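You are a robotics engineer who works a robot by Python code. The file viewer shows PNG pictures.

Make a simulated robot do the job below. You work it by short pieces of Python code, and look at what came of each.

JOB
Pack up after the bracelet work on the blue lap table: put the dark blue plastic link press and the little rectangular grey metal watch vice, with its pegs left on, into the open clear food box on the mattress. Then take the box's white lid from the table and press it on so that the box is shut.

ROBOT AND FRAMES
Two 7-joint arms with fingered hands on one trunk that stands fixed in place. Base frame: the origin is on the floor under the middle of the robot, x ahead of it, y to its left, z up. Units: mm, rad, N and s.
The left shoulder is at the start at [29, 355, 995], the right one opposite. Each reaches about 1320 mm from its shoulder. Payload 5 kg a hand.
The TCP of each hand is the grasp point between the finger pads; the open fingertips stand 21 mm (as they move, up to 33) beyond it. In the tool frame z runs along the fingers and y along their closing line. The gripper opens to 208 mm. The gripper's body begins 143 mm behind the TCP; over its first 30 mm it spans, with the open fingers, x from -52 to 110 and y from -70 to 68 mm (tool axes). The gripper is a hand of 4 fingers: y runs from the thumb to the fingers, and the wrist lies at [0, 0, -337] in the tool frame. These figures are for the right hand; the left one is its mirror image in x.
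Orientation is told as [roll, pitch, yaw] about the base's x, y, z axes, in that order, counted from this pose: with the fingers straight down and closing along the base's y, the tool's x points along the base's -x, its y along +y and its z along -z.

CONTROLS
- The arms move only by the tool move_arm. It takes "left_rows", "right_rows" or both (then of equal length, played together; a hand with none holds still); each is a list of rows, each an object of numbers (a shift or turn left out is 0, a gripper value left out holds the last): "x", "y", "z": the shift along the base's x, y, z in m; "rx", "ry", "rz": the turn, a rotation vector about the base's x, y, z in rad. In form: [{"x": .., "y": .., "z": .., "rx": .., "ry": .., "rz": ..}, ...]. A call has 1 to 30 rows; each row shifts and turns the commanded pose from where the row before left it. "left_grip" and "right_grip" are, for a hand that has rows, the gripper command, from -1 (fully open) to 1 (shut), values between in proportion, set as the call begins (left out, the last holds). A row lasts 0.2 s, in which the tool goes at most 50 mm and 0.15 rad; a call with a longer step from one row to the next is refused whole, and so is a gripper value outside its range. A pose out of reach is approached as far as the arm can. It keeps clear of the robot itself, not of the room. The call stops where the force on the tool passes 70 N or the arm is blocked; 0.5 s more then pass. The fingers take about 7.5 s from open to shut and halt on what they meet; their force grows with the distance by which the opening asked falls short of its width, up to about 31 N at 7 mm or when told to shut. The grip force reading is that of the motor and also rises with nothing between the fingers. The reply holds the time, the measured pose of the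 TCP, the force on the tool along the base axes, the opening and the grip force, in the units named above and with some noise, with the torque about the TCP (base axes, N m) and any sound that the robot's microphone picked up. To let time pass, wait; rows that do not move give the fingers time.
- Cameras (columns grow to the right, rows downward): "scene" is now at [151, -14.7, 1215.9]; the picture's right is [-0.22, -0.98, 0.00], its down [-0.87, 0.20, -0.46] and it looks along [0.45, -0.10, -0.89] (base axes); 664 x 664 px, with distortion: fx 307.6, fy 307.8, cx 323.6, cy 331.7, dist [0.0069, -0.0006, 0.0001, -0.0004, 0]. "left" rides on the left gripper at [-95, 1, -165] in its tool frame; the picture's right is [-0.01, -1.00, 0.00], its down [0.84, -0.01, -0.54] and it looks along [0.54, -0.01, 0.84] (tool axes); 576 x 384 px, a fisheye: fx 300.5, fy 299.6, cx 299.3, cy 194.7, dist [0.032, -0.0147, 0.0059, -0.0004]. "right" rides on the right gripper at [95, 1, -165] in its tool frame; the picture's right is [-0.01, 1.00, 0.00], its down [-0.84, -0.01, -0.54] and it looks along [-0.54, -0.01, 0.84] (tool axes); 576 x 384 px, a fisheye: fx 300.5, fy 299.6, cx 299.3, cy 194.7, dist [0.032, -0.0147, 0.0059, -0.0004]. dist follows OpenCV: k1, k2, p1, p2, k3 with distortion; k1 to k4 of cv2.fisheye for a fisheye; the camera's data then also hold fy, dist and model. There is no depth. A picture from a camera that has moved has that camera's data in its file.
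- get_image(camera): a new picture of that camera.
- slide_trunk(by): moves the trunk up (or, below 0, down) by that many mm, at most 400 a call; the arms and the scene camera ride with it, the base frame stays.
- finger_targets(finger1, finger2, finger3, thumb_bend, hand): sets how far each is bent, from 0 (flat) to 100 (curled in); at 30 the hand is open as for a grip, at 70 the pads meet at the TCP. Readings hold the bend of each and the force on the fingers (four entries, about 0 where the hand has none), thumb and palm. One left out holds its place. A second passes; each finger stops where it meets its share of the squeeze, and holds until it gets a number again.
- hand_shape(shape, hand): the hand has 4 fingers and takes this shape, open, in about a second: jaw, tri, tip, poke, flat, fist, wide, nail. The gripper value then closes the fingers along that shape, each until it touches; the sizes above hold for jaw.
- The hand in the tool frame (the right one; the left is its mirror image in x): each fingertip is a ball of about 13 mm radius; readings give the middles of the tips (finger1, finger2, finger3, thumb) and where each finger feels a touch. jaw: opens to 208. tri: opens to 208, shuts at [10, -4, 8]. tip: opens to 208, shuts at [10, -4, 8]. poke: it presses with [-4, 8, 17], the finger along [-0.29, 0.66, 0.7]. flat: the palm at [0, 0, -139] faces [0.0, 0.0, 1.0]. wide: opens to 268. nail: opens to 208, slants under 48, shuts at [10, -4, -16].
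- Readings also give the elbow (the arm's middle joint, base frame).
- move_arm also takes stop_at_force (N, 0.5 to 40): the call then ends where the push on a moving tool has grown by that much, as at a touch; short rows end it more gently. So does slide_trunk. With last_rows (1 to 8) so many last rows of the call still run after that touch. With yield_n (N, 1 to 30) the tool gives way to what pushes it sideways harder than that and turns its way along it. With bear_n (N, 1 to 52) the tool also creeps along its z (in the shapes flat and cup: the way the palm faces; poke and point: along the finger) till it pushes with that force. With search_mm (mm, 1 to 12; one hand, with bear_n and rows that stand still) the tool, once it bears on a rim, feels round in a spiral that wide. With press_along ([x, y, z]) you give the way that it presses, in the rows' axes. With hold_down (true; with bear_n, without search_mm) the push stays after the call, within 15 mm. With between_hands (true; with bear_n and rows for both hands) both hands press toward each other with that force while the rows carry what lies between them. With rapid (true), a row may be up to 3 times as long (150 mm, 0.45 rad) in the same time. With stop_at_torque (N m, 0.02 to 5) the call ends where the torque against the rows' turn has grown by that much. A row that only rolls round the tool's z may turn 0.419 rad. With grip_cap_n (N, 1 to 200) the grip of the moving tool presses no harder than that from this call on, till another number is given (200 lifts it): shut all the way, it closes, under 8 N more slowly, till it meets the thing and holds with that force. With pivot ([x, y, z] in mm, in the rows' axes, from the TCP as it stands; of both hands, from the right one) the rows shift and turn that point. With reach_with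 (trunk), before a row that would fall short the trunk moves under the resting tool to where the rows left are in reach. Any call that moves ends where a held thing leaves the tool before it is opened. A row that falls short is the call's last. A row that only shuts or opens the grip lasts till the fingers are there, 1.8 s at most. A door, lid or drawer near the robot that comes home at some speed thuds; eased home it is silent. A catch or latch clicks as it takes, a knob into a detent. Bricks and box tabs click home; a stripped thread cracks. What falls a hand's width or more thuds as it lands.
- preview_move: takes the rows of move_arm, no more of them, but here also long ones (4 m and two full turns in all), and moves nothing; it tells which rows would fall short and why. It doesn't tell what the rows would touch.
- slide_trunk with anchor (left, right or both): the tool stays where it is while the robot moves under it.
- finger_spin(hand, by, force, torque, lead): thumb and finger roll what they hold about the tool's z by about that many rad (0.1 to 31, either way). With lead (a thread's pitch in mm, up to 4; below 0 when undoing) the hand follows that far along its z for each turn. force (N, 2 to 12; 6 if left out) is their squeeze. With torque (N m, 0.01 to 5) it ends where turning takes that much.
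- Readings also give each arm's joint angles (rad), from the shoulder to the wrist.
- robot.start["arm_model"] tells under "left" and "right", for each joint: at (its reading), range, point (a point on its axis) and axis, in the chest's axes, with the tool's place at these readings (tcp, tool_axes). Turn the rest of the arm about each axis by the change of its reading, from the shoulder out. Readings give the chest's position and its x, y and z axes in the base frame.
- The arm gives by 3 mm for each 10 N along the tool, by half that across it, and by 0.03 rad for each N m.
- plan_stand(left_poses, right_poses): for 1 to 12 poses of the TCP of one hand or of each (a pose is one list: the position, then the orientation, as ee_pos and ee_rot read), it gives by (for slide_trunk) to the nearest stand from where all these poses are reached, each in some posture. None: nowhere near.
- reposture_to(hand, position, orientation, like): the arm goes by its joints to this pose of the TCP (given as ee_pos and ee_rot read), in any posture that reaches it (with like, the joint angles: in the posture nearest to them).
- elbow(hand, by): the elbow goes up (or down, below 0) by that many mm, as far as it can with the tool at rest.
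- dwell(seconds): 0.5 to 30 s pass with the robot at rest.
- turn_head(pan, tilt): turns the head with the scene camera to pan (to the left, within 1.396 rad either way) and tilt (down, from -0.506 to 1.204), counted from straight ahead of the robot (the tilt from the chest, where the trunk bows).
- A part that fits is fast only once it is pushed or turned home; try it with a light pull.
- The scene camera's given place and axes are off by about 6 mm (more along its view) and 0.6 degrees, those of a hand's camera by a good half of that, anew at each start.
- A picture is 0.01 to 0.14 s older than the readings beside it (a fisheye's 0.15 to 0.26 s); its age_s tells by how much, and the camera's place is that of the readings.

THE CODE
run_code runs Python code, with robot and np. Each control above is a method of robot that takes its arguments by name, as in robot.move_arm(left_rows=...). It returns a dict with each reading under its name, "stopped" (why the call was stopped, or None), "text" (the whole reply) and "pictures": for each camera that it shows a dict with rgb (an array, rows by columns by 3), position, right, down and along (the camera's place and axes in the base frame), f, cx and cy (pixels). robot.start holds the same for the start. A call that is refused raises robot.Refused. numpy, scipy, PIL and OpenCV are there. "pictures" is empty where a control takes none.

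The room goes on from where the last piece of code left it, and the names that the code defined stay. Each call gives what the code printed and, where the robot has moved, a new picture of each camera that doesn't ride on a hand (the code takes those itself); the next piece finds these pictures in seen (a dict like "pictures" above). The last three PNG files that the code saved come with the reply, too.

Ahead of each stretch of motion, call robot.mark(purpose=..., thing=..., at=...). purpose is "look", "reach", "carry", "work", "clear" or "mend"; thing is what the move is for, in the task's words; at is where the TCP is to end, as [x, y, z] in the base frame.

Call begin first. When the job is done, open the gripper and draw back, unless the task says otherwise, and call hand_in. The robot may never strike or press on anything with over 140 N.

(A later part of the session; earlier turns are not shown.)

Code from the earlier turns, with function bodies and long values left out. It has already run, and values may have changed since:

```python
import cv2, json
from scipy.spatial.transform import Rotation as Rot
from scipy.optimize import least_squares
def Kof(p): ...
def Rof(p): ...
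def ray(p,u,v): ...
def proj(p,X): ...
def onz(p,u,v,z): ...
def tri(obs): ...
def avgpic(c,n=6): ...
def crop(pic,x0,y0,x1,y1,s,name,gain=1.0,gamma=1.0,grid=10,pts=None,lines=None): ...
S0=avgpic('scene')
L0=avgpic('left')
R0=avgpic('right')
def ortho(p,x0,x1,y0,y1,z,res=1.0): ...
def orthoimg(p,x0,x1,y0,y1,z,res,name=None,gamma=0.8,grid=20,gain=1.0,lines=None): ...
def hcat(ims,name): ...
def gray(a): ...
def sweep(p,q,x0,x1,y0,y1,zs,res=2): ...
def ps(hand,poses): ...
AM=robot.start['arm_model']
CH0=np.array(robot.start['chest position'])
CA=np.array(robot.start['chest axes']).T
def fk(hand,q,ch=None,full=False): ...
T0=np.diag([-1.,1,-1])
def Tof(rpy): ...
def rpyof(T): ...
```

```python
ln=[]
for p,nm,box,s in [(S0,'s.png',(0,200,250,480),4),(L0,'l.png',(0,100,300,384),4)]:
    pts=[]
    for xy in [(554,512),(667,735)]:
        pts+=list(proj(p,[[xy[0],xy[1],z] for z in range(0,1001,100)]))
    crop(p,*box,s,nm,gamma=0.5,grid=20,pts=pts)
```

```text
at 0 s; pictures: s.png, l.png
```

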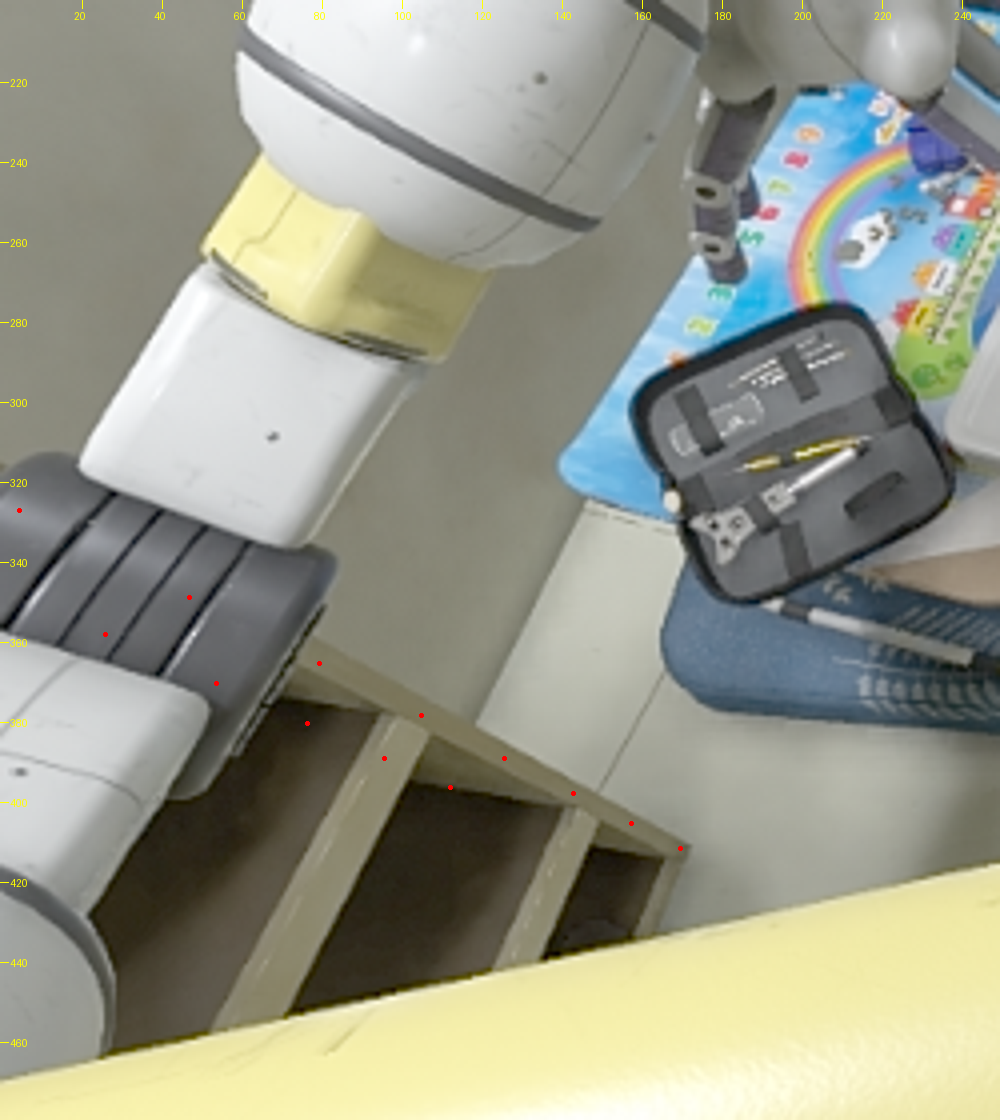

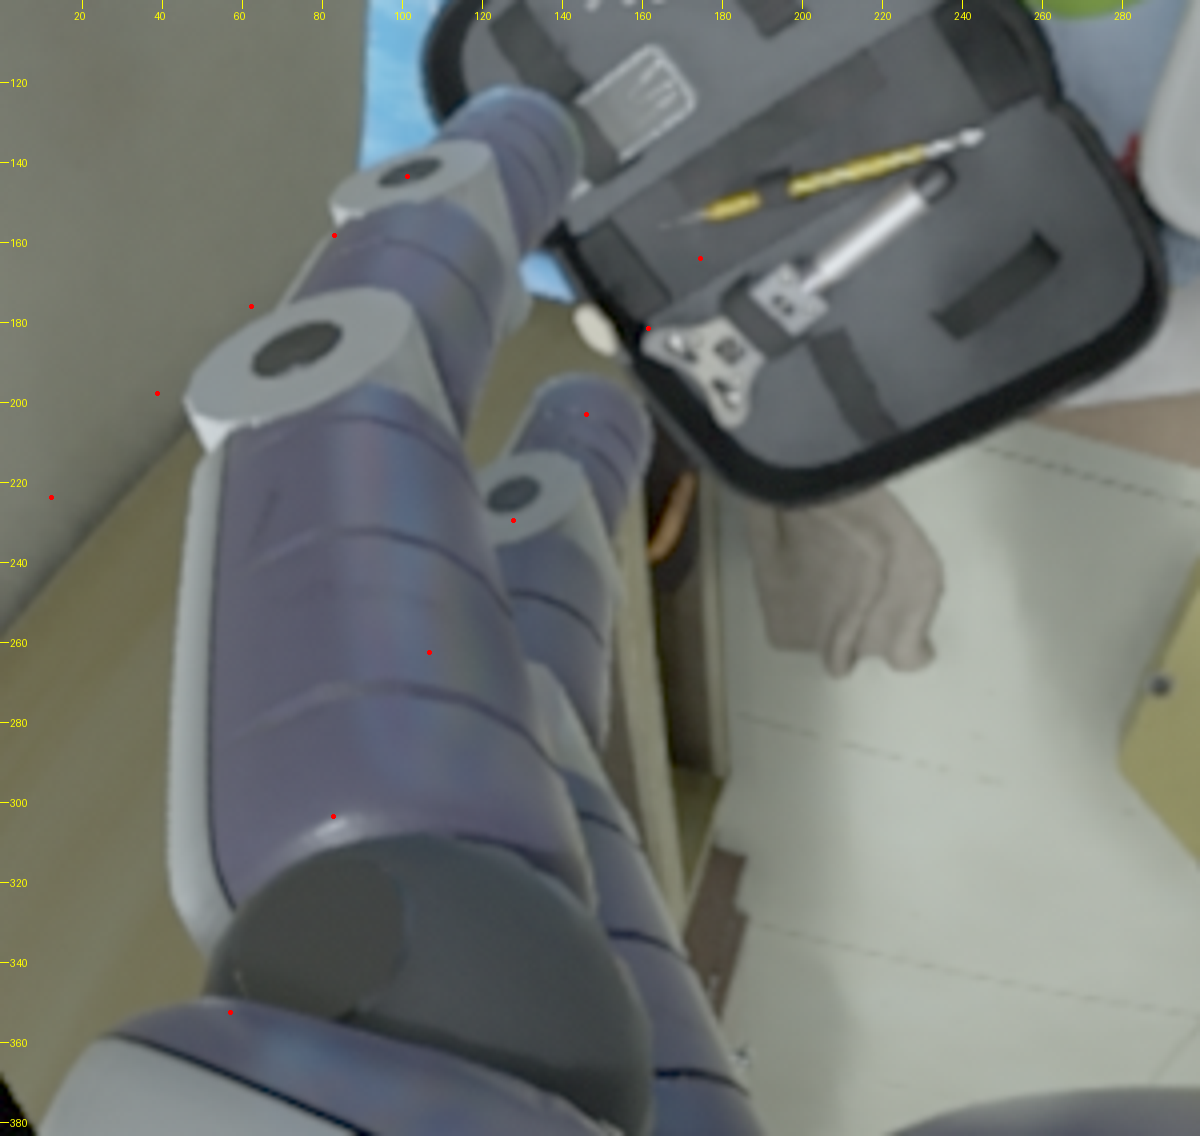

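```python
def Ttilt(az,tilt,spin=0.0):
    # fingers lean toward azimuth az by tilt; spin = yaw of the hand relative to az
    return Rot.from_euler('z',az).as_matrix()@Rot.from_euler('y',-tilt).as_matrix()@Rot.from_euler('z',spin).as_matrix()@T0
def mkrows(p0,Ta,p1,Tb,n=None,vmax=40,wmax=0.12,ease=True):
    p0=np.array(p0,float);p1=np.array(p1,float)
    rv=Rot.from_matrix(Tb@Ta.T).as_rotvec(); d=p1-p0
    if n is None: n=max(1,int(np.ceil(max(np.linalg.norm(d)/vmax,np.linalg.norm(rv)/wmax)*(1.3 if ease else 1))))
    t=np.linspace(0,1,n+1); s=(0.5*t+0.5*(3*t**2-2*t**3)) if ease else t
    return [dict(x=d[0]*k/1000,y=d[1]*k/1000,z=d[2]*k/1000,rx=rv[0]*k,ry=rv[1]*k,rz=rv[2]*k) for k in np.diff(s)]
st=robot.start
rows=mkrows(st['left_ee_pos'],Tof(st['left_ee_rot']),[1000,130,520],Ttilt(-0.1,0.35))
r=robot.preview_move(left_rows=rows); print({k:v for k,v in r.items() if k!='pictures'})
D=np.pi/180
for hand,name,pos,az in [('left','press',[1050,125,378],0),('left','vice',[1040,-80,378],-28),('left','box',[798,-316,100],-72),('left','box',[810,-350,100],-72),('right','press',[1050,125,378],0),('right','vice',[1040,-80,378],-28),('right','vice',[1040,-80,378],62)]:
    print(hand,name,az,[(t,ps(hand,[pos+list(map(float,rpyof(Ttilt(az*D,t*D))))])) for t in (12,16,20,24,28,32,36,40)])
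```

```text
{'stopped': None, 'text': 'every row is in reach\nleft fingertips at the last pose, as now bent (base frame): [[1041.0, 243.0, 523.0], [987.0, 248.0, 503.0], [963.0, 16.0, 503.0], [1018.0, 10.0, 523.0]]', 'every row is in reach': '', 'left fingertips at the last pose, as now bent (base frame)': [[1041.0, 243.0, 523.0], [987.0, 248.0, 503.0], [963.0, 16.0, 503.0], [1018.0, 10.0, 523.0]]}
left press 0 [(12, 'by: -300.0'), (16, 'by: -300.0'), (20, 'by: -300.0'), (24, 'by: -300.0'), (28, 'by: -300.0'), (32, 'by: -300.0'), (36, 'by: -300.0'), (40, 'by: -300.0')]
left vice -28 [(12, 'by: None'), (16, 'by: None'), (20, 'by: -300.0'), (24, 'by: -300.0'), (28, 'by: -300.0'), (32, 'by: -300.0'), (36, 'by: -300.0'), (40, 'by: -300.0')]
left box -72 [(12, 'by: None'), (16, 'by: None'), (20, 'by: -300.0'), (24, 'by: -300.0'), (28, 'by: -300.0'), (32, 'by: -300.0'), (36, 'by: -300.0'), (40, 'by: -300.0')]
left box -72 [(12, 'by: None'), (16, 'by: None'), (20, 'by: None'), (24, 'by: None'), (28, 'by: -300.0'), (32, 'by: -300.0'), (36, 'by: -300.0'), (40, 'by: -300.0')]
right press 0 [(12, 'by: None'), (16, 'by: None'), (20, 'by: None'), (24, 'by: None'), (28, 'by: -300.0'), (32, 'by: -300.0'), (36, 'by: -300.0'), (40, 'by: -300.0')]
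right vice -28 [(12, 'by: -300.0'), (16, 'by: -300.0'), (20, 'by: -300.0'), (24, 'by: -300.0'), (28, 'by: -300.0'), (32, 'by: -300.0'), (36, 'by: -300.0'), (40, 'by: -300.0')]
right vice 62 [(12, 'by: -300.0'), (16, 'by: -300.0'), (20, 'by: -300.0'), (24, 'by: -300.0'), (28, 'by: -300.0'), (32, 'by: -300.0'), (36, 'by: -300.0'), (40, 'by: -300.0')]
at 0 s; pictures: scene
```

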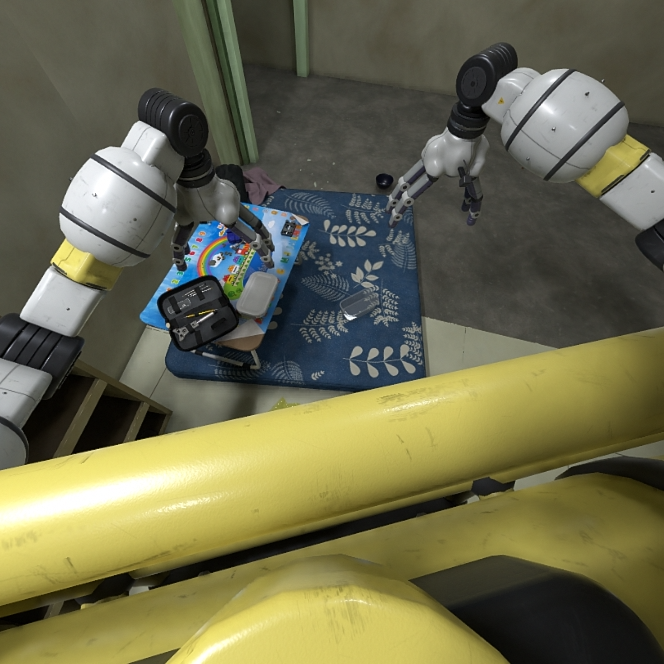

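```python
LAST=dict(robot.start)
def show(r,hands=('left','right')):
    global LAST
    LAST.update({k:v for k,v in r.items() if k!='pictures'})
    print('t',r.get('t'),'stopped',r['stopped'])
    for h in hands:
        print(h,{k[len(h)+1:]:r[k] for k in r if k.startswith(h+'_')})
    print({k:v for k,v in r.items() if not k.startswith(('left_','right_')) and k not in('pictures','text','t','stopped')})
def gv(w): return float(np.clip(1-2*w/208,-1,1))
CMD={h:(np.array(st[h+'_ee_pos'],float),Tof(st[h+'_ee_rot'])) for h in('left','right')}
tgt=np.array([1040,120,520.]);Tt=Ttilt(-0.164,16*D)
robot.mark(purpose='reach',thing='dark blue plastic link press',at=tgt.tolist())
rows=mkrows(*CMD['left'],tgt,Tt,n=14)
r=robot.move_arm(left_rows=rows[:4],left_grip=gv(112)); show(r,['left'])
if r['stopped'] is None and r['left_elbow'][1]<440:
    r=robot.move_arm(left_rows=rows[4:]); show(r,['left']); CMD['left']=(tgt,Tt)
    L1=avgpic('left');S1=avgpic('scene')
    crop(L1,0,0,576,384,2,'l.png',grid=40,gamma=0.8)
    crop(S1,180,180,320,290,7,'s.png',gamma=0.8)
```

```text
t 2.2 stopped stopped in row 4 (left hand): the arm was blocked (forearm on something outside); the commanded pose is now the measured one
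left {'ee_pos': [806.2, 111.3, 552.1], 'ee_rot': [0.005, -0.019, -0.17], 'contact_force': [-1.1, -2.6, -1.6], 'moment': [0.39, -0.22, 0.03], 'gripper_width': 112.4, 'gripper_force': 10.8, 'shape': 'jaw', 'bend': [50.0, 50.0, 50.0, 47.0], 'finger forces': [0.0, 0.0, 0.1, 0.1, 0.0, 0.0], 'fingertips': [[-29.5, 64.8, 8.7], [29.2, 65.7, 9.1], [28.6, -63.7, 8.6], [-28.5, -73.2, 9.1]], 'joint angles': [1.077, 0.209, -0.909, 1.344, 0.894, -1.887, 2.243], 'elbow': [478.3, 429.1, 758.3]}
{"left joints allow a turn about the tool's z of": [5.411, -0.873], 'the left forearm leant on something, up to 117 N': '', 'trunk travel left (down, up)': [-373.0, 248.0], 'chest position': [8.4, -0.1, 993.9], 'chest axes': [[0.9993, -0.0032, -0.0367], [0.0033, 1.0, 0.0006], [0.0367, -0.0007, 0.9993]], 'head pan, tilt': [-0.223, 1.094], 'hardest press of base, trunk or arm so far': '102 N', 'stops so far': 1, 'stopped in row 4 (left hand)': 'the arm was blocked (forearm on something outside); the commanded pose is now the measured one'}
at 2 s; hardest press of base, trunk or arm so far: 102 N; pictures: scene
```

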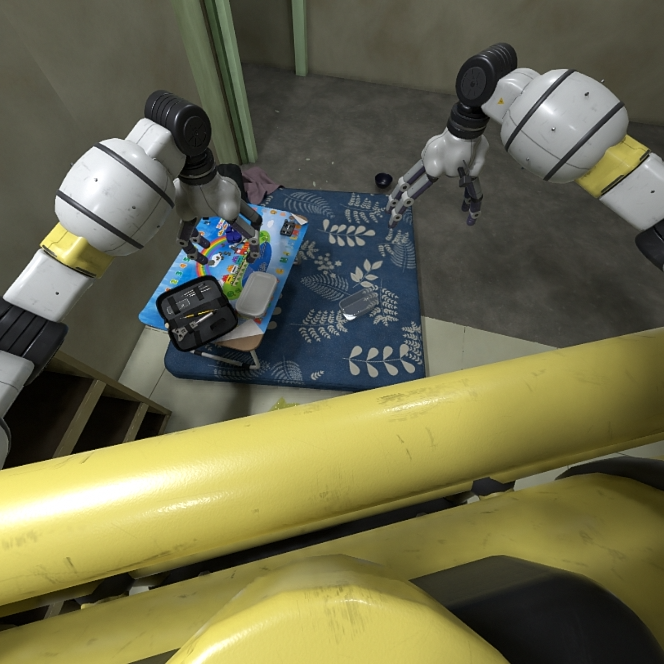

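```python
r=robot.get_image(camera='scene'); print(r['text'])
S1=avgpic('scene',10);L1=avgpic('left')
crop(S1,205,205,305,265,11,'s.png',gamma=0.7)
orthoimg(S1,960,1180,-140,220,370,0.3,'o.png',gamma=0.7)
crop(S1,0,80,260,480,3,'l.png',gamma=0.6,grid=20,pts=proj(S1,fk('left',LAST['left_joint angles'],full=True)[2][3:]))
```

```text
taken
at 2 s; hardest press of base, trunk or arm so far: 102 N; pictures: s.png, o.png, l.png
```

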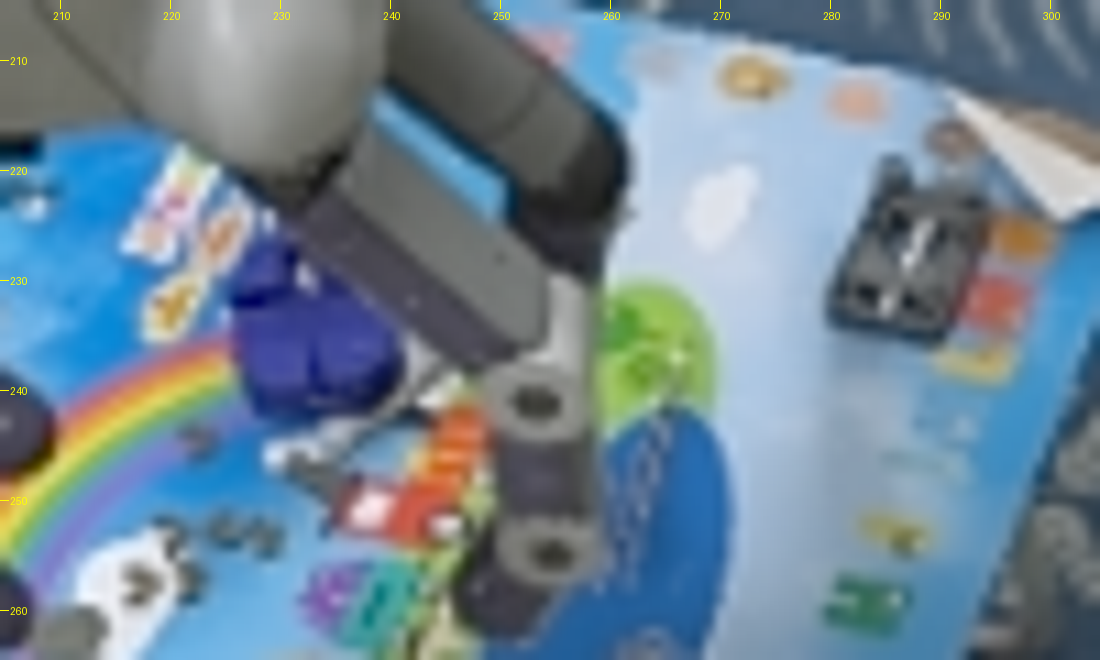

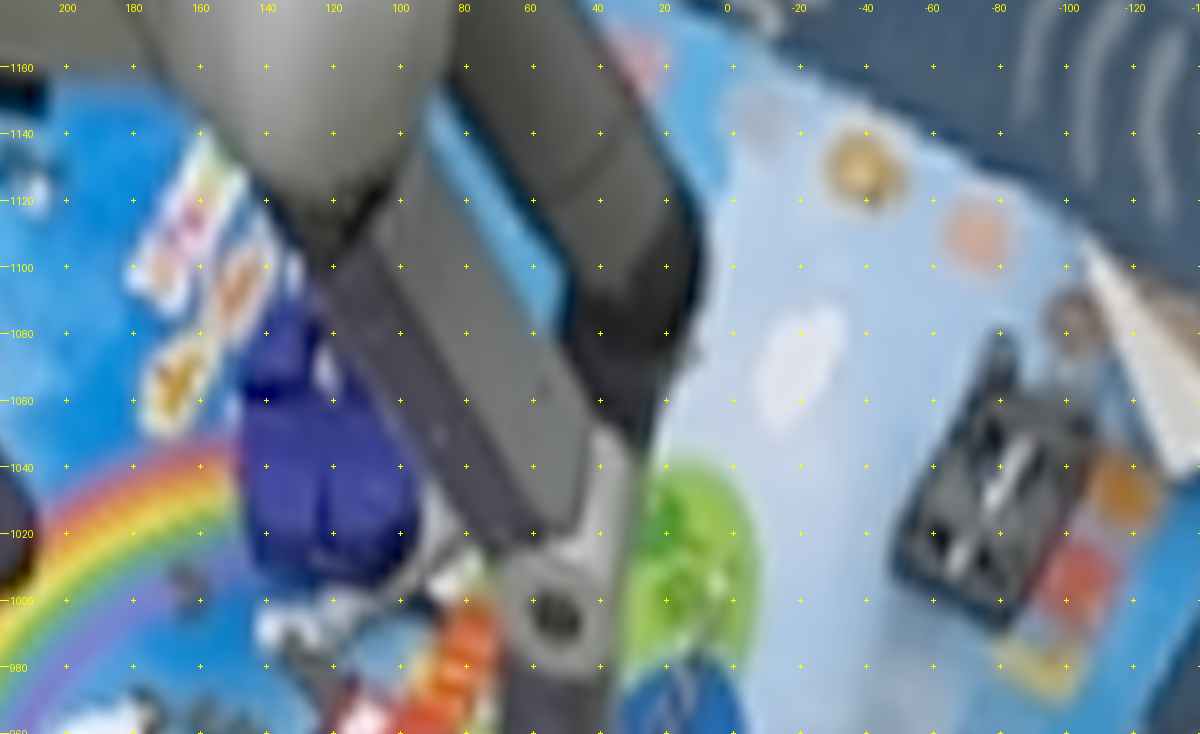

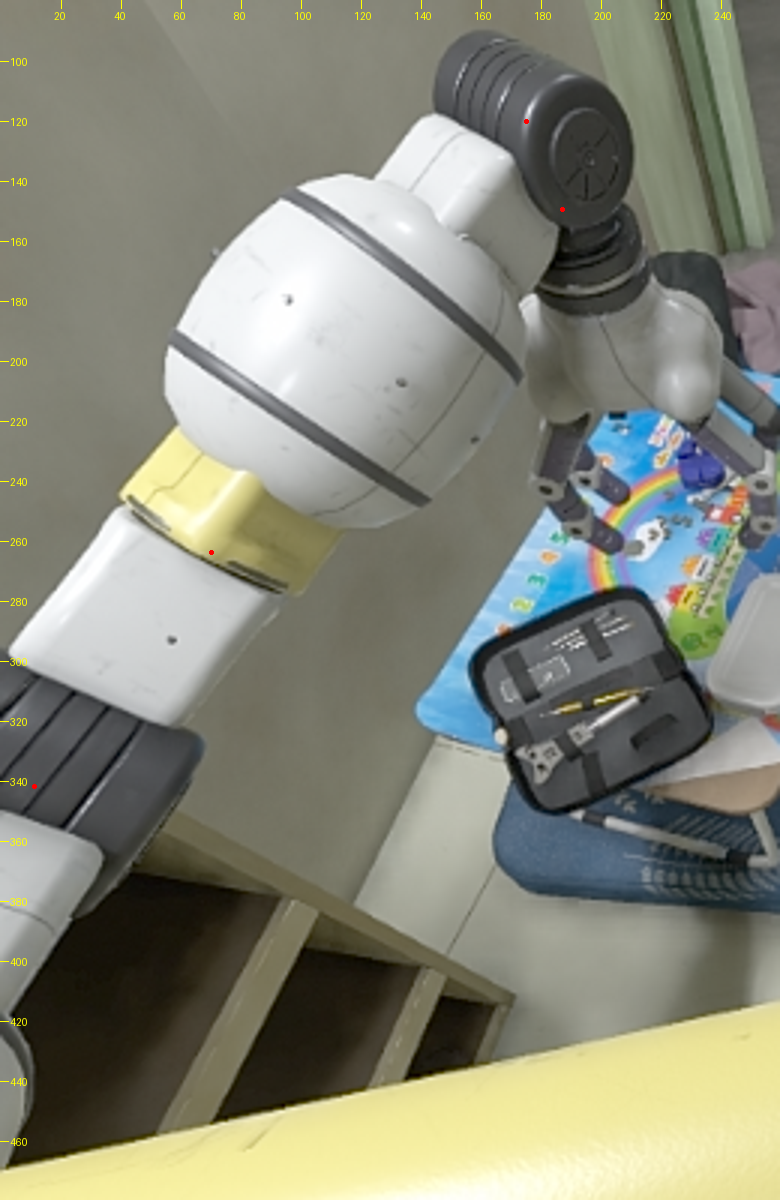

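```python
def ik(hand,pos,T,q0,ch=None,w=0.02,elbow=None,we=0.02):
    rg=np.array(AM[hand]['range']); q0=np.clip(np.array(q0,float),rg[:,0]+.011,rg[:,1]-.011)
    def res(q):
        p,R,pts=fk(hand,q,ch,True)
        e=[p-pos,300*Rot.from_matrix(R@T.T).as_rotvec(),w*50*(q-q0)]
        if elbow is not None: e.append(we*(pts[3]-np.array(elbow)))
        return np.concatenate(e)
    s=least_squares(res,q0,bounds=(rg[:,0]+.01,rg[:,1]-.01))
    return s.x,float(np.linalg.norm(s.fun[:6]))
SC=np.array([556,515.]);SU=np.array([-0.945,0.326]);SV=np.array([0.326,0.945])
def dshelf(p):
    d=np.array(p[:2])-SC;u=d@SU;v=d@SV
    return float(np.hypot(min(u,0),min(v,0)))
def clear(q,ch=None):
    _,_,pts=fk('left',q,ch,True)
    return min(dshelf(pts[a]*(1-t)+pts[b]*t) for a,b in((1,3),(3,4),(4,5)) for t in np.linspace(0,1,8))
q0=np.array(LAST['left_joint angles']); print('now',clear(q0),'start',clear(st['left_joint angles']))
for tgt,tl in [([1050,115,520.],16),([1060,115,520.],18),([1075,115,520.],20)]:
    tgt=np.array(tgt);Tt=Ttilt(-0.1,tl*D)
    for el in [None,(500,250,400),(500,700,900),(500,250,1400)]:
        q,e=ik('left',tgt,Tt,q0,elbow=el)
        path=[q0+(q-q0)*t for t in np.linspace(0,1,9)]
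        print(tl,el,q.round(2),round(e,1),'elbow',fk('left',q,None,True)[2][3].round(),'clr',[round(clear(x)) for x in path],'z',[round(fk('left',x)[0][2]) for x in path])
```

```text
now 104.99908223984232 start 118.19963621424938
16 None [ 1.3  -0.04 -0.96  0.5   0.79 -1.32  1.93] 0.0 elbow [520. 301. 864.] clr [105, 118, 130, 144, 157, 171, 186, 201, 217] z [554, 547, 541, 536, 531, 527, 524, 521, 520]
16 (500, 250, 400) [ 1.2  -0.2  -0.21  0.51  0.07 -1.4   1.75] 0.7 elbow [501. 248. 830.] clr [105, 125, 145, 165, 186, 207, 229, 251, 273] z [554, 572, 586, 594, 594, 585, 570, 547, 520]
16 (500, 700, 900) [ 1.42  0.   -1.46  0.51  1.27 -1.2   2.01] 0.6 elbow [531. 319. 904.] clr [105, 115, 126, 136, 147, 159, 172, 184, 197] z [554, 535, 519, 505, 495, 491, 492, 501, 520]
16 (500, 250, 1400) [ 1.65 -0.11 -2.56  0.51  2.41 -0.93  1.92] 0.5 elbow [535. 279. 988.] clr [105, 123, 140, 157, 175, 192, 208, 223, 237] z [554, 509, 466, 430, 403, 392, 402, 442, 520]
18 None [ 1.3  -0.04 -0.96  0.51  0.77 -1.28  1.94] 0.0 elbow [520. 304. 861.] clr [105, 117, 130, 143, 156, 170, 184, 199, 214] z [554, 547, 541, 535, 530, 526, 523, 521, 520]
18 (500, 250, 400) [ 1.19 -0.19 -0.21  0.52  0.06 -1.37  1.75] 0.7 elbow [500. 249. 826.] clr [105, 125, 145, 165, 186, 207, 229, 250, 272] z [554, 572, 586, 594, 594, 585, 570, 547, 520]
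18 (500, 700, 900) [ 1.42  0.01 -1.47  0.52  1.25 -1.17  2.02] 0.6 elbow [531. 322. 902.] clr [105, 115, 125, 136, 146, 158, 170, 182, 195] z [554, 535, 518, 504, 494, 490, 491, 501, 520]
18 (500, 250, 1400) [ 1.65 -0.1  -2.56  0.52  2.39 -0.89  1.93] 0.5 elbow [535. 280. 988.] clr [105, 122, 139, 156, 174, 191, 207, 221, 235] z [554, 509, 466, 429, 402, 390, 400, 441, 520]
20 None [ 1.31 -0.06 -0.96  0.46  0.77 -1.23  1.92] 0.0 elbow [521. 295. 867.] clr [105, 118, 132, 146, 160, 175, 190, 206, 223] z [554, 546, 540, 534, 529, 525, 522, 520, 520]
20 (500, 250, 400) [ 1.21 -0.19 -0.21  0.47  0.06 -1.31  1.75] 0.8 elbow [503. 248. 836.] clr [105, 125, 145, 165, 185, 207, 228, 250, 272] z [554, 572, 586, 594, 594, 586, 570, 548, 520]
20 (500, 700, 900) [ 1.41 -0.01 -1.46  0.47  1.24 -1.13  2.  ] 0.7 elbow [530. 312. 901.] clr [105, 116, 128, 139, 151, 164, 177, 191, 205] z [554, 534, 516, 501, 490, 485, 488, 498, 520]
20 (500, 250, 1400) [ 1.63 -0.11 -2.56  0.47  2.39 -0.87  1.92] 0.6 elbow [534. 275. 976.] clr [105, 123, 141, 159, 177, 194, 210, 226, 240] z [554, 505, 460, 421, 392, 380, 392, 436, 520]
at 2 s; hardest press of base, trunk or arm so far: 102 N; pictures: none, as the robot has not moved
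```

```python
tgt=np.array([1050,115,520.]);Tt=Ttilt(-0.1,16*D)
q,e=ik('left',tgt,Tt,q0)
robot.mark(purpose='reach',thing='dark blue plastic link press',at=tgt.tolist())
r=robot.reposture_to(hand='left',position=tgt.tolist(),orientation=rpyof(Tt).tolist(),like=q.tolist()); show(r,['left'])
if r['stopped'] is None: CMD['left']=(tgt,Tt)
L2=avgpic('left');S2=avgpic('scene')
crop(L2,0,0,576,384,2,'l.png',grid=40,gamma=0.8)
crop(S2,180,180,320,290,7,'s.png',gamma=0.8)
```

```text
t 4.8 stopped None
left {'ee_pos': [1048.1, 115.4, 519.8], 'ee_rot': [-0.003, -0.273, -0.099], 'contact_force': [0.3, -0.1, -0.3], 'moment': [0.02, -0.02, -0.01], 'gripper_width': 111.0, 'gripper_force': 0.0, 'shape': 'jaw', 'bend': [49.0, 49.0, 49.0, 49.0], 'finger forces': [0.0, 0.0, 0.1, 0.0, 0.1, 0.1], 'fingertips': [[-28.4, 68.7, 8.6], [29.5, 68.0, 8.4], [29.0, -68.2, 8.2], [-28.9, -68.2, 8.9]], 'joint angles': [1.307, -0.058, -0.929, 0.478, 0.764, -1.321, 1.915], 'elbow': [518.1, 295.0, 867.1]}
{'the left forearm leant on something, up to 17 N': '', 'trunk travel left (down, up)': [-373.0, 248.0], 'chest position': [8.6, 0.3, 994.4], 'chest axes': [[0.9993, 0.0001, -0.037], [-0.0001, 1.0, 0.0], [0.037, 0.0, 0.9993]], 'head pan, tilt': [-0.223, 1.094], 'hardest press of base, trunk or arm so far': '102 N', 'stops so far': 1}
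at 5 s; hardest press of base, trunk or arm so far: 102 N; pictures: scene, l.png, s.png
```

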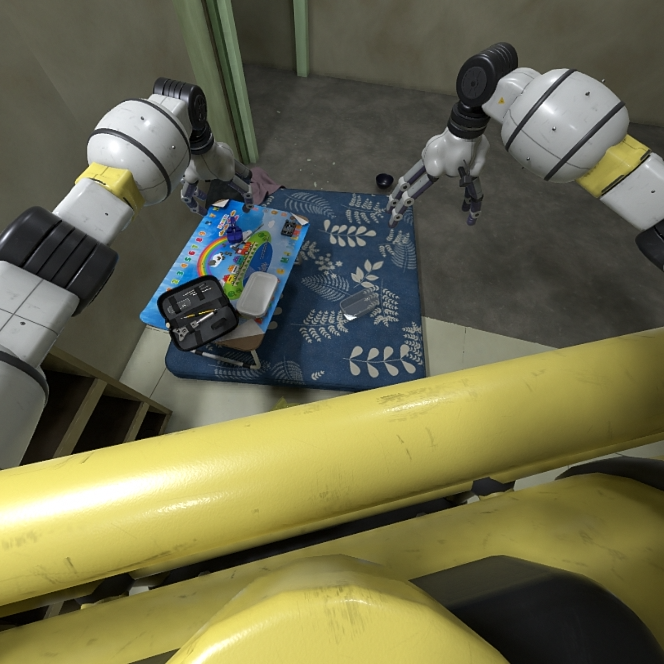

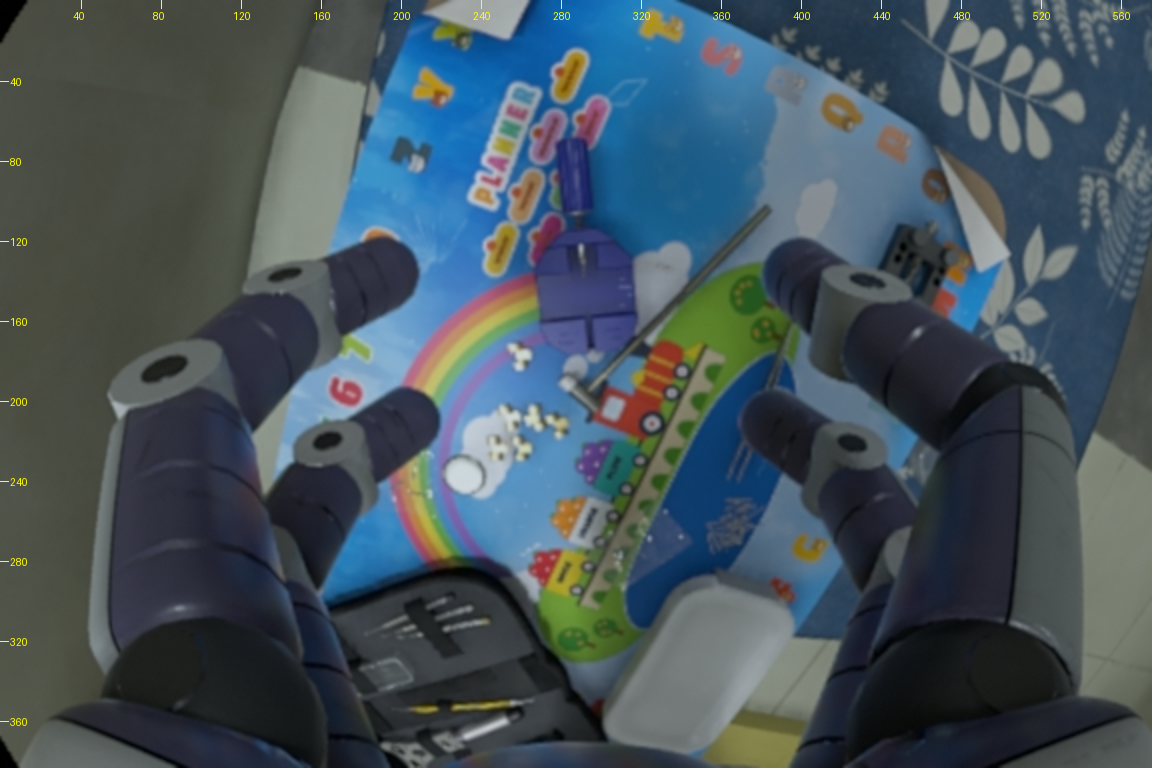

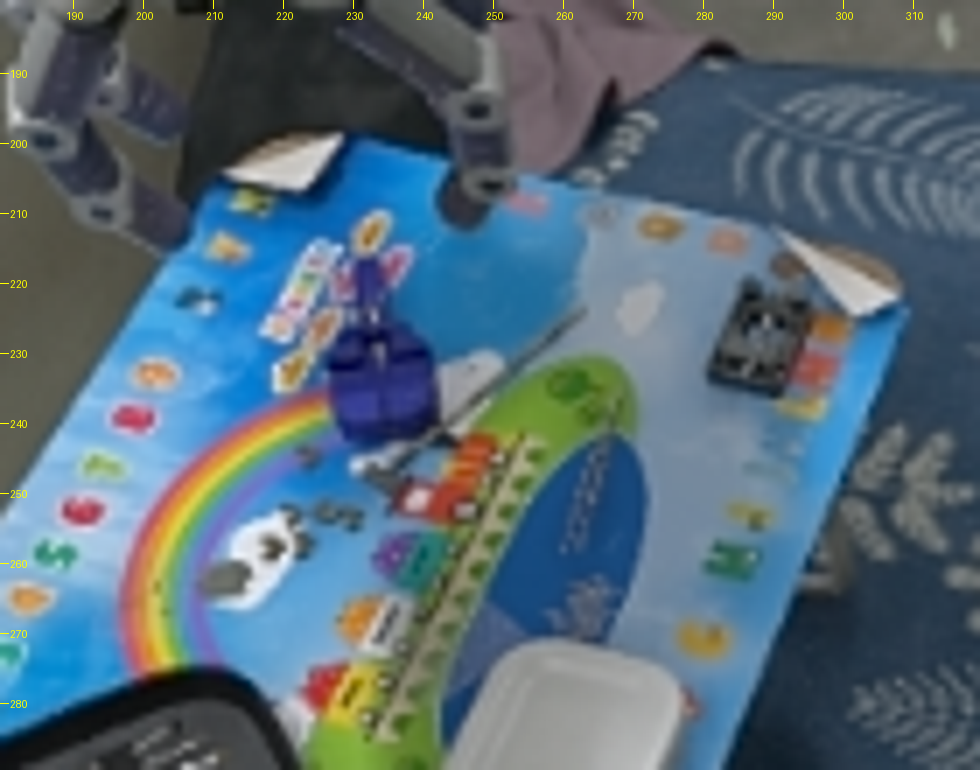

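```python
print('table S2-L2',sweep(S2,L2,880,980,60,150,range(340,385,1),1),sweep(S2,L2,1060,1160,160,230,range(340,385,1),1),sweep(S2,L2,1090,1140,-70,20,range(340,385,1),1))
print('table L0-L2',sweep(L0,L2,790,870,120,180,range(340,385,1),1))
crop(L2,250,55,350,215,6,'l.png',gamma=0.6)
hcat([orthoimg(L2,970,1160,50,190,372,0.22,gamma=0.6),orthoimg(S2,970,1160,50,190,372,0.22,gamma=0.6)],'o.png')
hcat([crop(L2,425,95,505,175,8,None,gamma=0.5),crop(L2,295,275,405,384,6,None,gamma=0.7)],'s.png')
```

```text
table S2-L2 (0.6291789199622283, 355) (0.7395149277305376, 356) (0.8502790688787578, 353)
table L0-L2 (0.44599193135232895, 353)
at 5 s; hardest press of base, trunk or arm so far: 102 N; pictures: l.png, o.png, s.png
```

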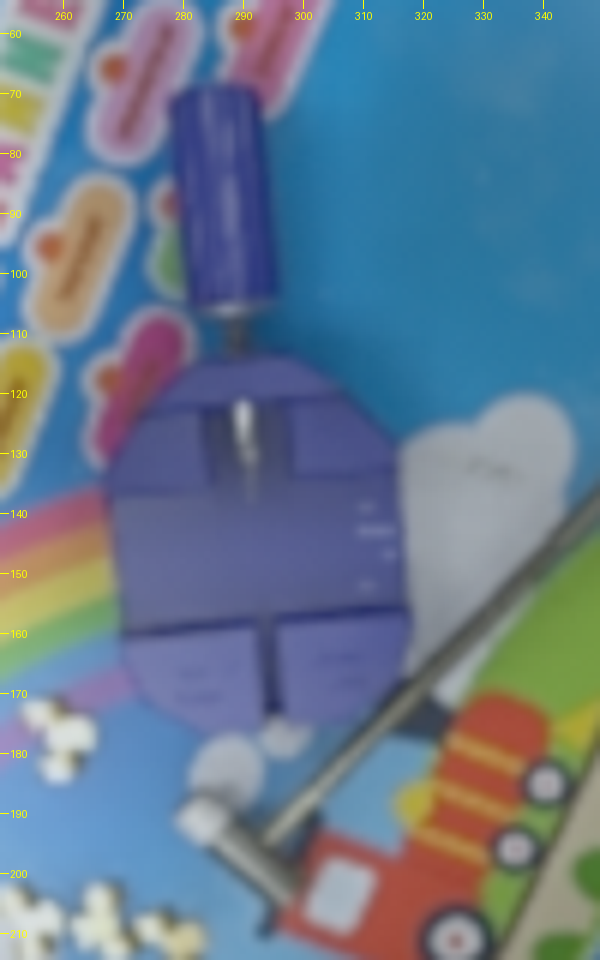

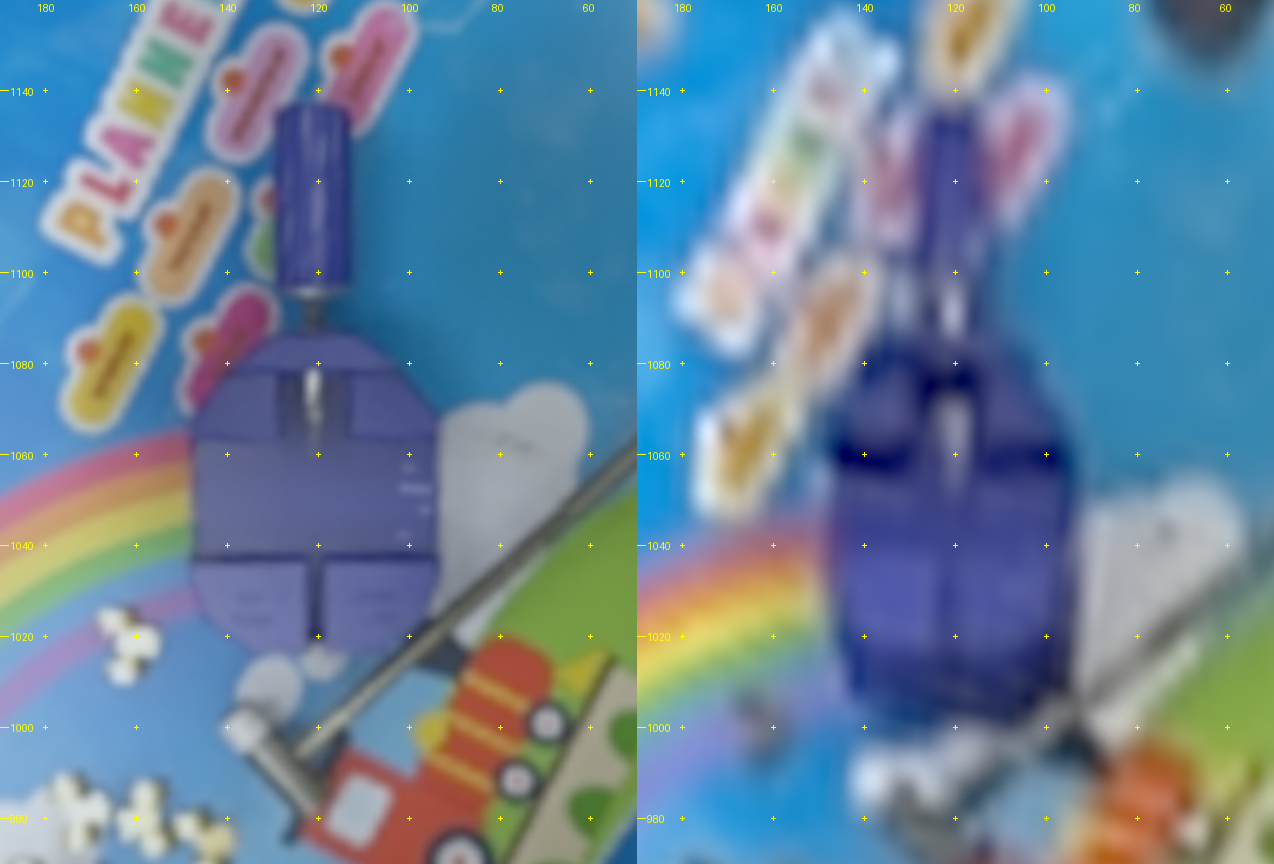

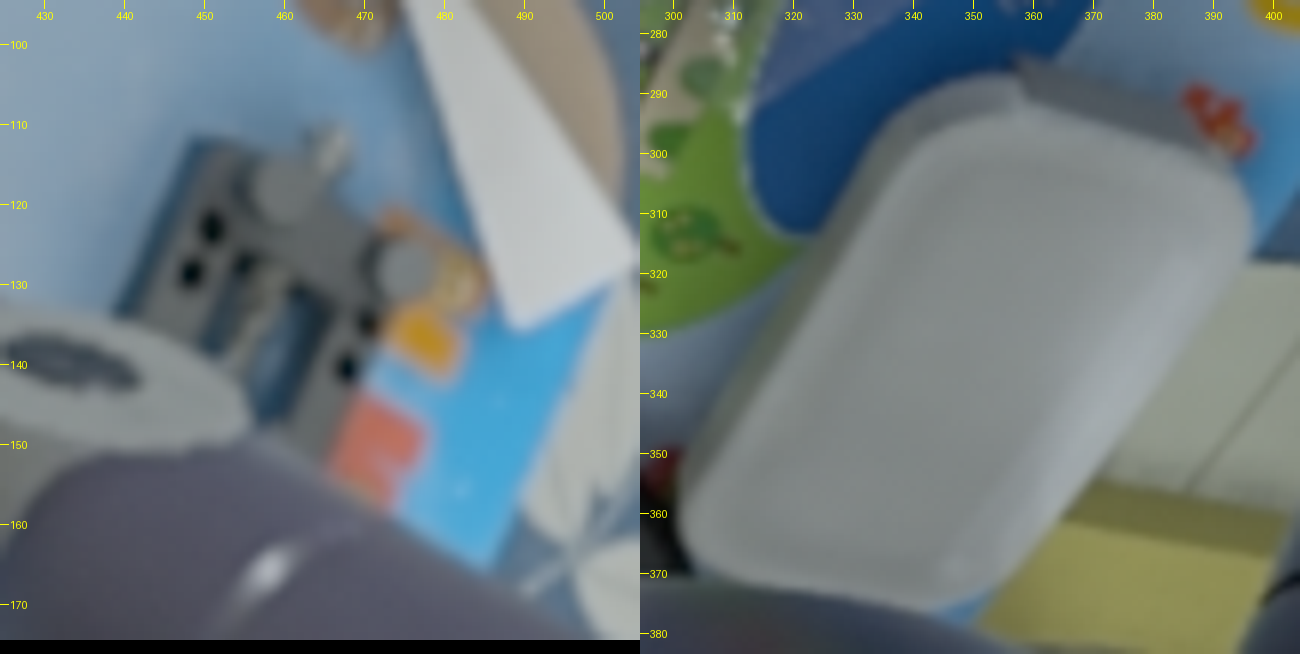

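```python
def toolray(p,u,v,pos,T):
    o,d=ray(p,u,v); return T.T@(o-pos),T.T@d
def onx(p,u,v,pos,T,x):
    o,d=toolray(p,u,v,pos,T); return (o+d*(x-o[0])/d[0]).round(1)
p0=np.array(st['left_ee_pos']);TT0=Tof(st['left_ee_rot']);p2=np.array(LAST['left_ee_pos']);TT2=Tof(LAST['left_ee_rot'])
for x in(-40,-42):
    print('208',[onx(L0,*uv,p0,TT0,x) for uv in[(102,143),(74,187),(490,144.5)]],[onx(L0,*uv,p0,TT0,x+58) for uv in[(128,223),(461,225.5)]])
    print('111',[onx(L2,*uv,p2,TT2,x) for uv in[(143,137),(82,184.5),(431.5,139.5)]],[onx(L2,*uv,p2,TT2,x+58) for uv in[(163.5,220),(425.5,221)]])
tips=lambda r,h:np.array(r[h+'_ee_pos'])+np.array(r[h+'_fingertips'])@Tof(r[h+'_ee_rot']).T
crop(L2,0,60,576,384,2.4,'l.png',gamma=0.5,grid=20,pts=proj(L2,tips(LAST,'left')))
crop(S2,375,115,500,240,8,'s.png',gamma=0.6,pts=proj(S2,tips(LAST,'right')))
hcat([orthoimg(p,720,880,-410,-220,81,0.4) for p in (S0,L0,R0)],'r.png')
```

```text
208 [array([-40. , 108.5, -32.1]), array([-40. ,  93.4, -78.5]), array([ -40. , -108. ,  -26.7])] [array([ 18. , 110.8, -28.8]), array([  18. , -106.8,  -26.8])]
111 [array([-40. ,  87.1, -20.7]), array([-40. ,  93.5, -72.6]), array([-40. , -72.6, -21.1])] [array([ 18. ,  87.4, -20.8]), array([ 18. , -84. , -18.6])]
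208 [array([-42. , 104.5, -37.1]), array([-42. ,  90. , -81.8]), array([ -42. , -104. ,  -31.8])] [array([ 16. , 108.8, -31.2]), array([  16. , -104.8,  -29.2])]
111 [array([-42. ,  84. , -25.9]), array([-42. ,  90.2, -75.9]), array([-42. , -69.9, -26.3])] [array([ 16. ,  85.9, -23.3]), array([ 16. , -82.5, -21.2])]
at 5 s; hardest press of base, trunk or arm so far: 102 N; pictures: l.png, s.png, r.png
```

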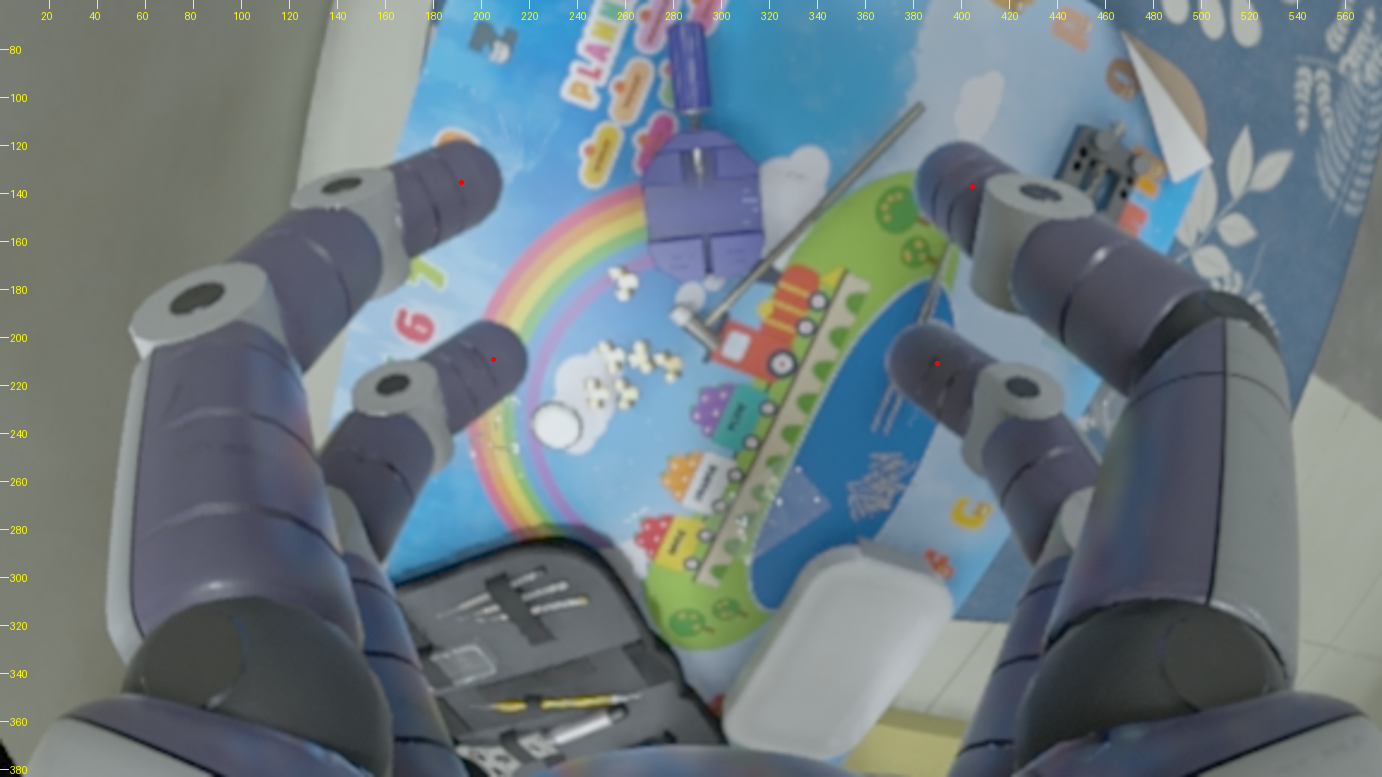

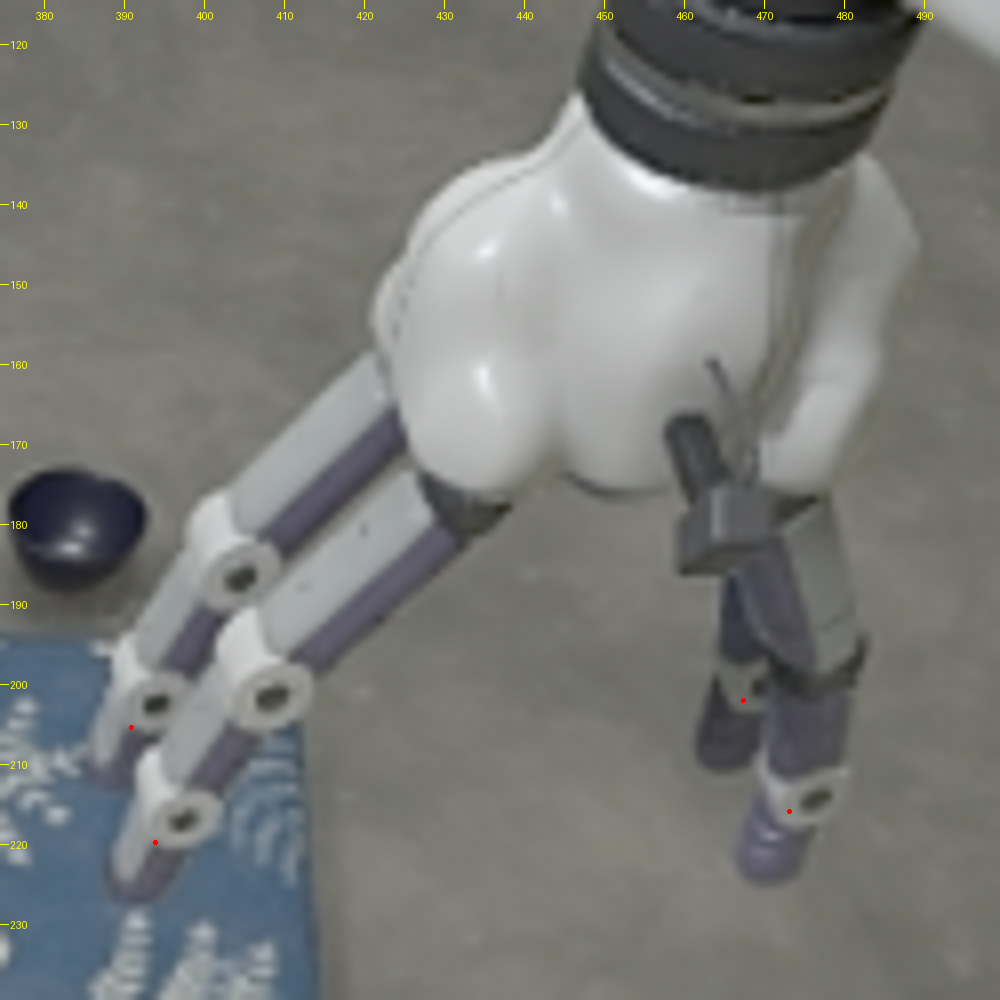

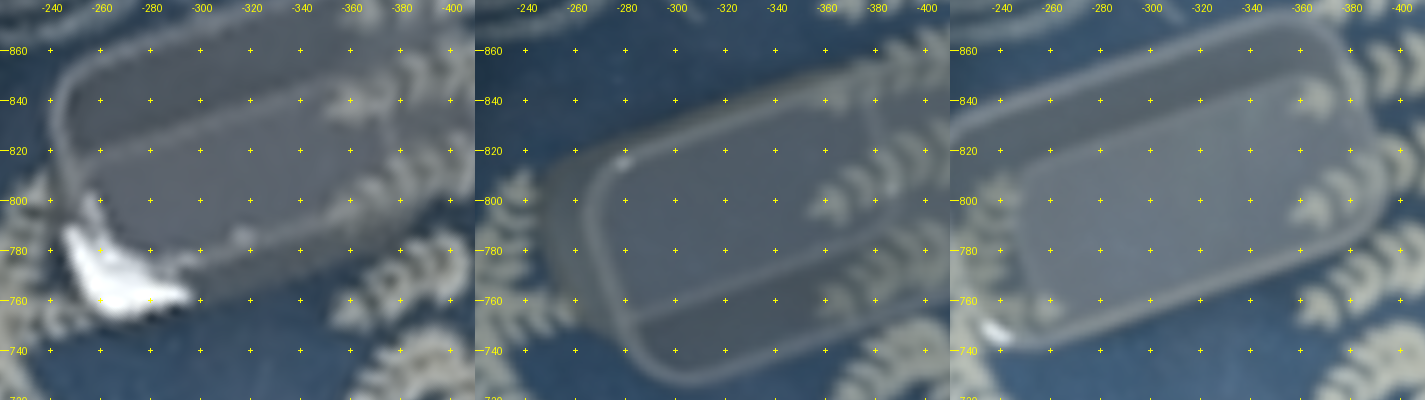

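```python
LS2=dict(LAST)
robot.mark(purpose='reach',thing='dark blue plastic link press',at=[1050,115,520])
r=robot.slide_trunk(by=-320,anchor='both'); show(r)
L3=avgpic('left');S3=avgpic('scene',10);R3=avgpic('right');LS3=dict(LAST)
crop(S3,170,110,420,290,5,'s.png',gamma=0.7)
```

```text
t 10.2 stopped None
left {'ee_pos': [1050.2, 114.3, 520.6], 'ee_rot': [0.0, -0.279, -0.098], 'contact_force': [-0.7, -0.5, -0.8], 'moment': [0.0, 0.05, 0.0], 'gripper_width': 111.0, 'gripper_force': 0.1, 'shape': 'jaw', 'bend': [49.0, 49.0, 49.0, 49.0], 'finger forces': [0.0, 0.1, 0.0, 0.0, 0.0, 0.2], 'fingertips': [[-28.4, 68.7, 8.6], [29.5, 68.0, 8.4], [29.0, -68.2, 8.2], [-28.9, -68.2, 8.9]], 'joint angles': [1.819, 0.087, -0.798, 1.023, 0.819, -1.871, 2.117], 'elbow': [625.1, 374.1, 624.2]}
right {'ee_pos': [797.7, -487.9, 579.6], 'ee_rot': [0.001, 0.0, -0.163], 'contact_force': [0.7, -0.2, -1.3], 'moment': [-0.03, 0.01, 0.03], 'gripper_width': 207.8, 'gripper_force': 0.1, 'shape': 'jaw', 'bend': [30.0, 30.0, 30.0, 30.0], 'finger forces': [0.1, 0.0, 0.0, 0.1, 0.0, 0.1], 'fingertips': [[28.9, 116.2, 9.7], [-29.5, 115.7, 8.7], [-29.4, -116.2, 8.3], [29.2, -116.7, 8.0]], 'joint angles': [2.056, 0.913, -1.204, 1.597, -1.494, 2.011, 2.445], 'elbow': [450.5, -736.9, 715.0]}
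{'trunk travel left (down, up)': [-53.0, 568.0], 'chest position': [96.5, 0.3, 676.8], 'chest axes': [[0.9248, -0.0001, -0.3803], [0.0001, 1.0, 0.0], [0.3803, -0.0001, 0.9248]], 'head pan, tilt': [-0.223, 1.094], 'hardest press of base, trunk or arm so far': '102 N', 'stops so far': 1}
at 10 s; hardest press of base, trunk or arm so far: 102 N; pictures: scene, s.png
```

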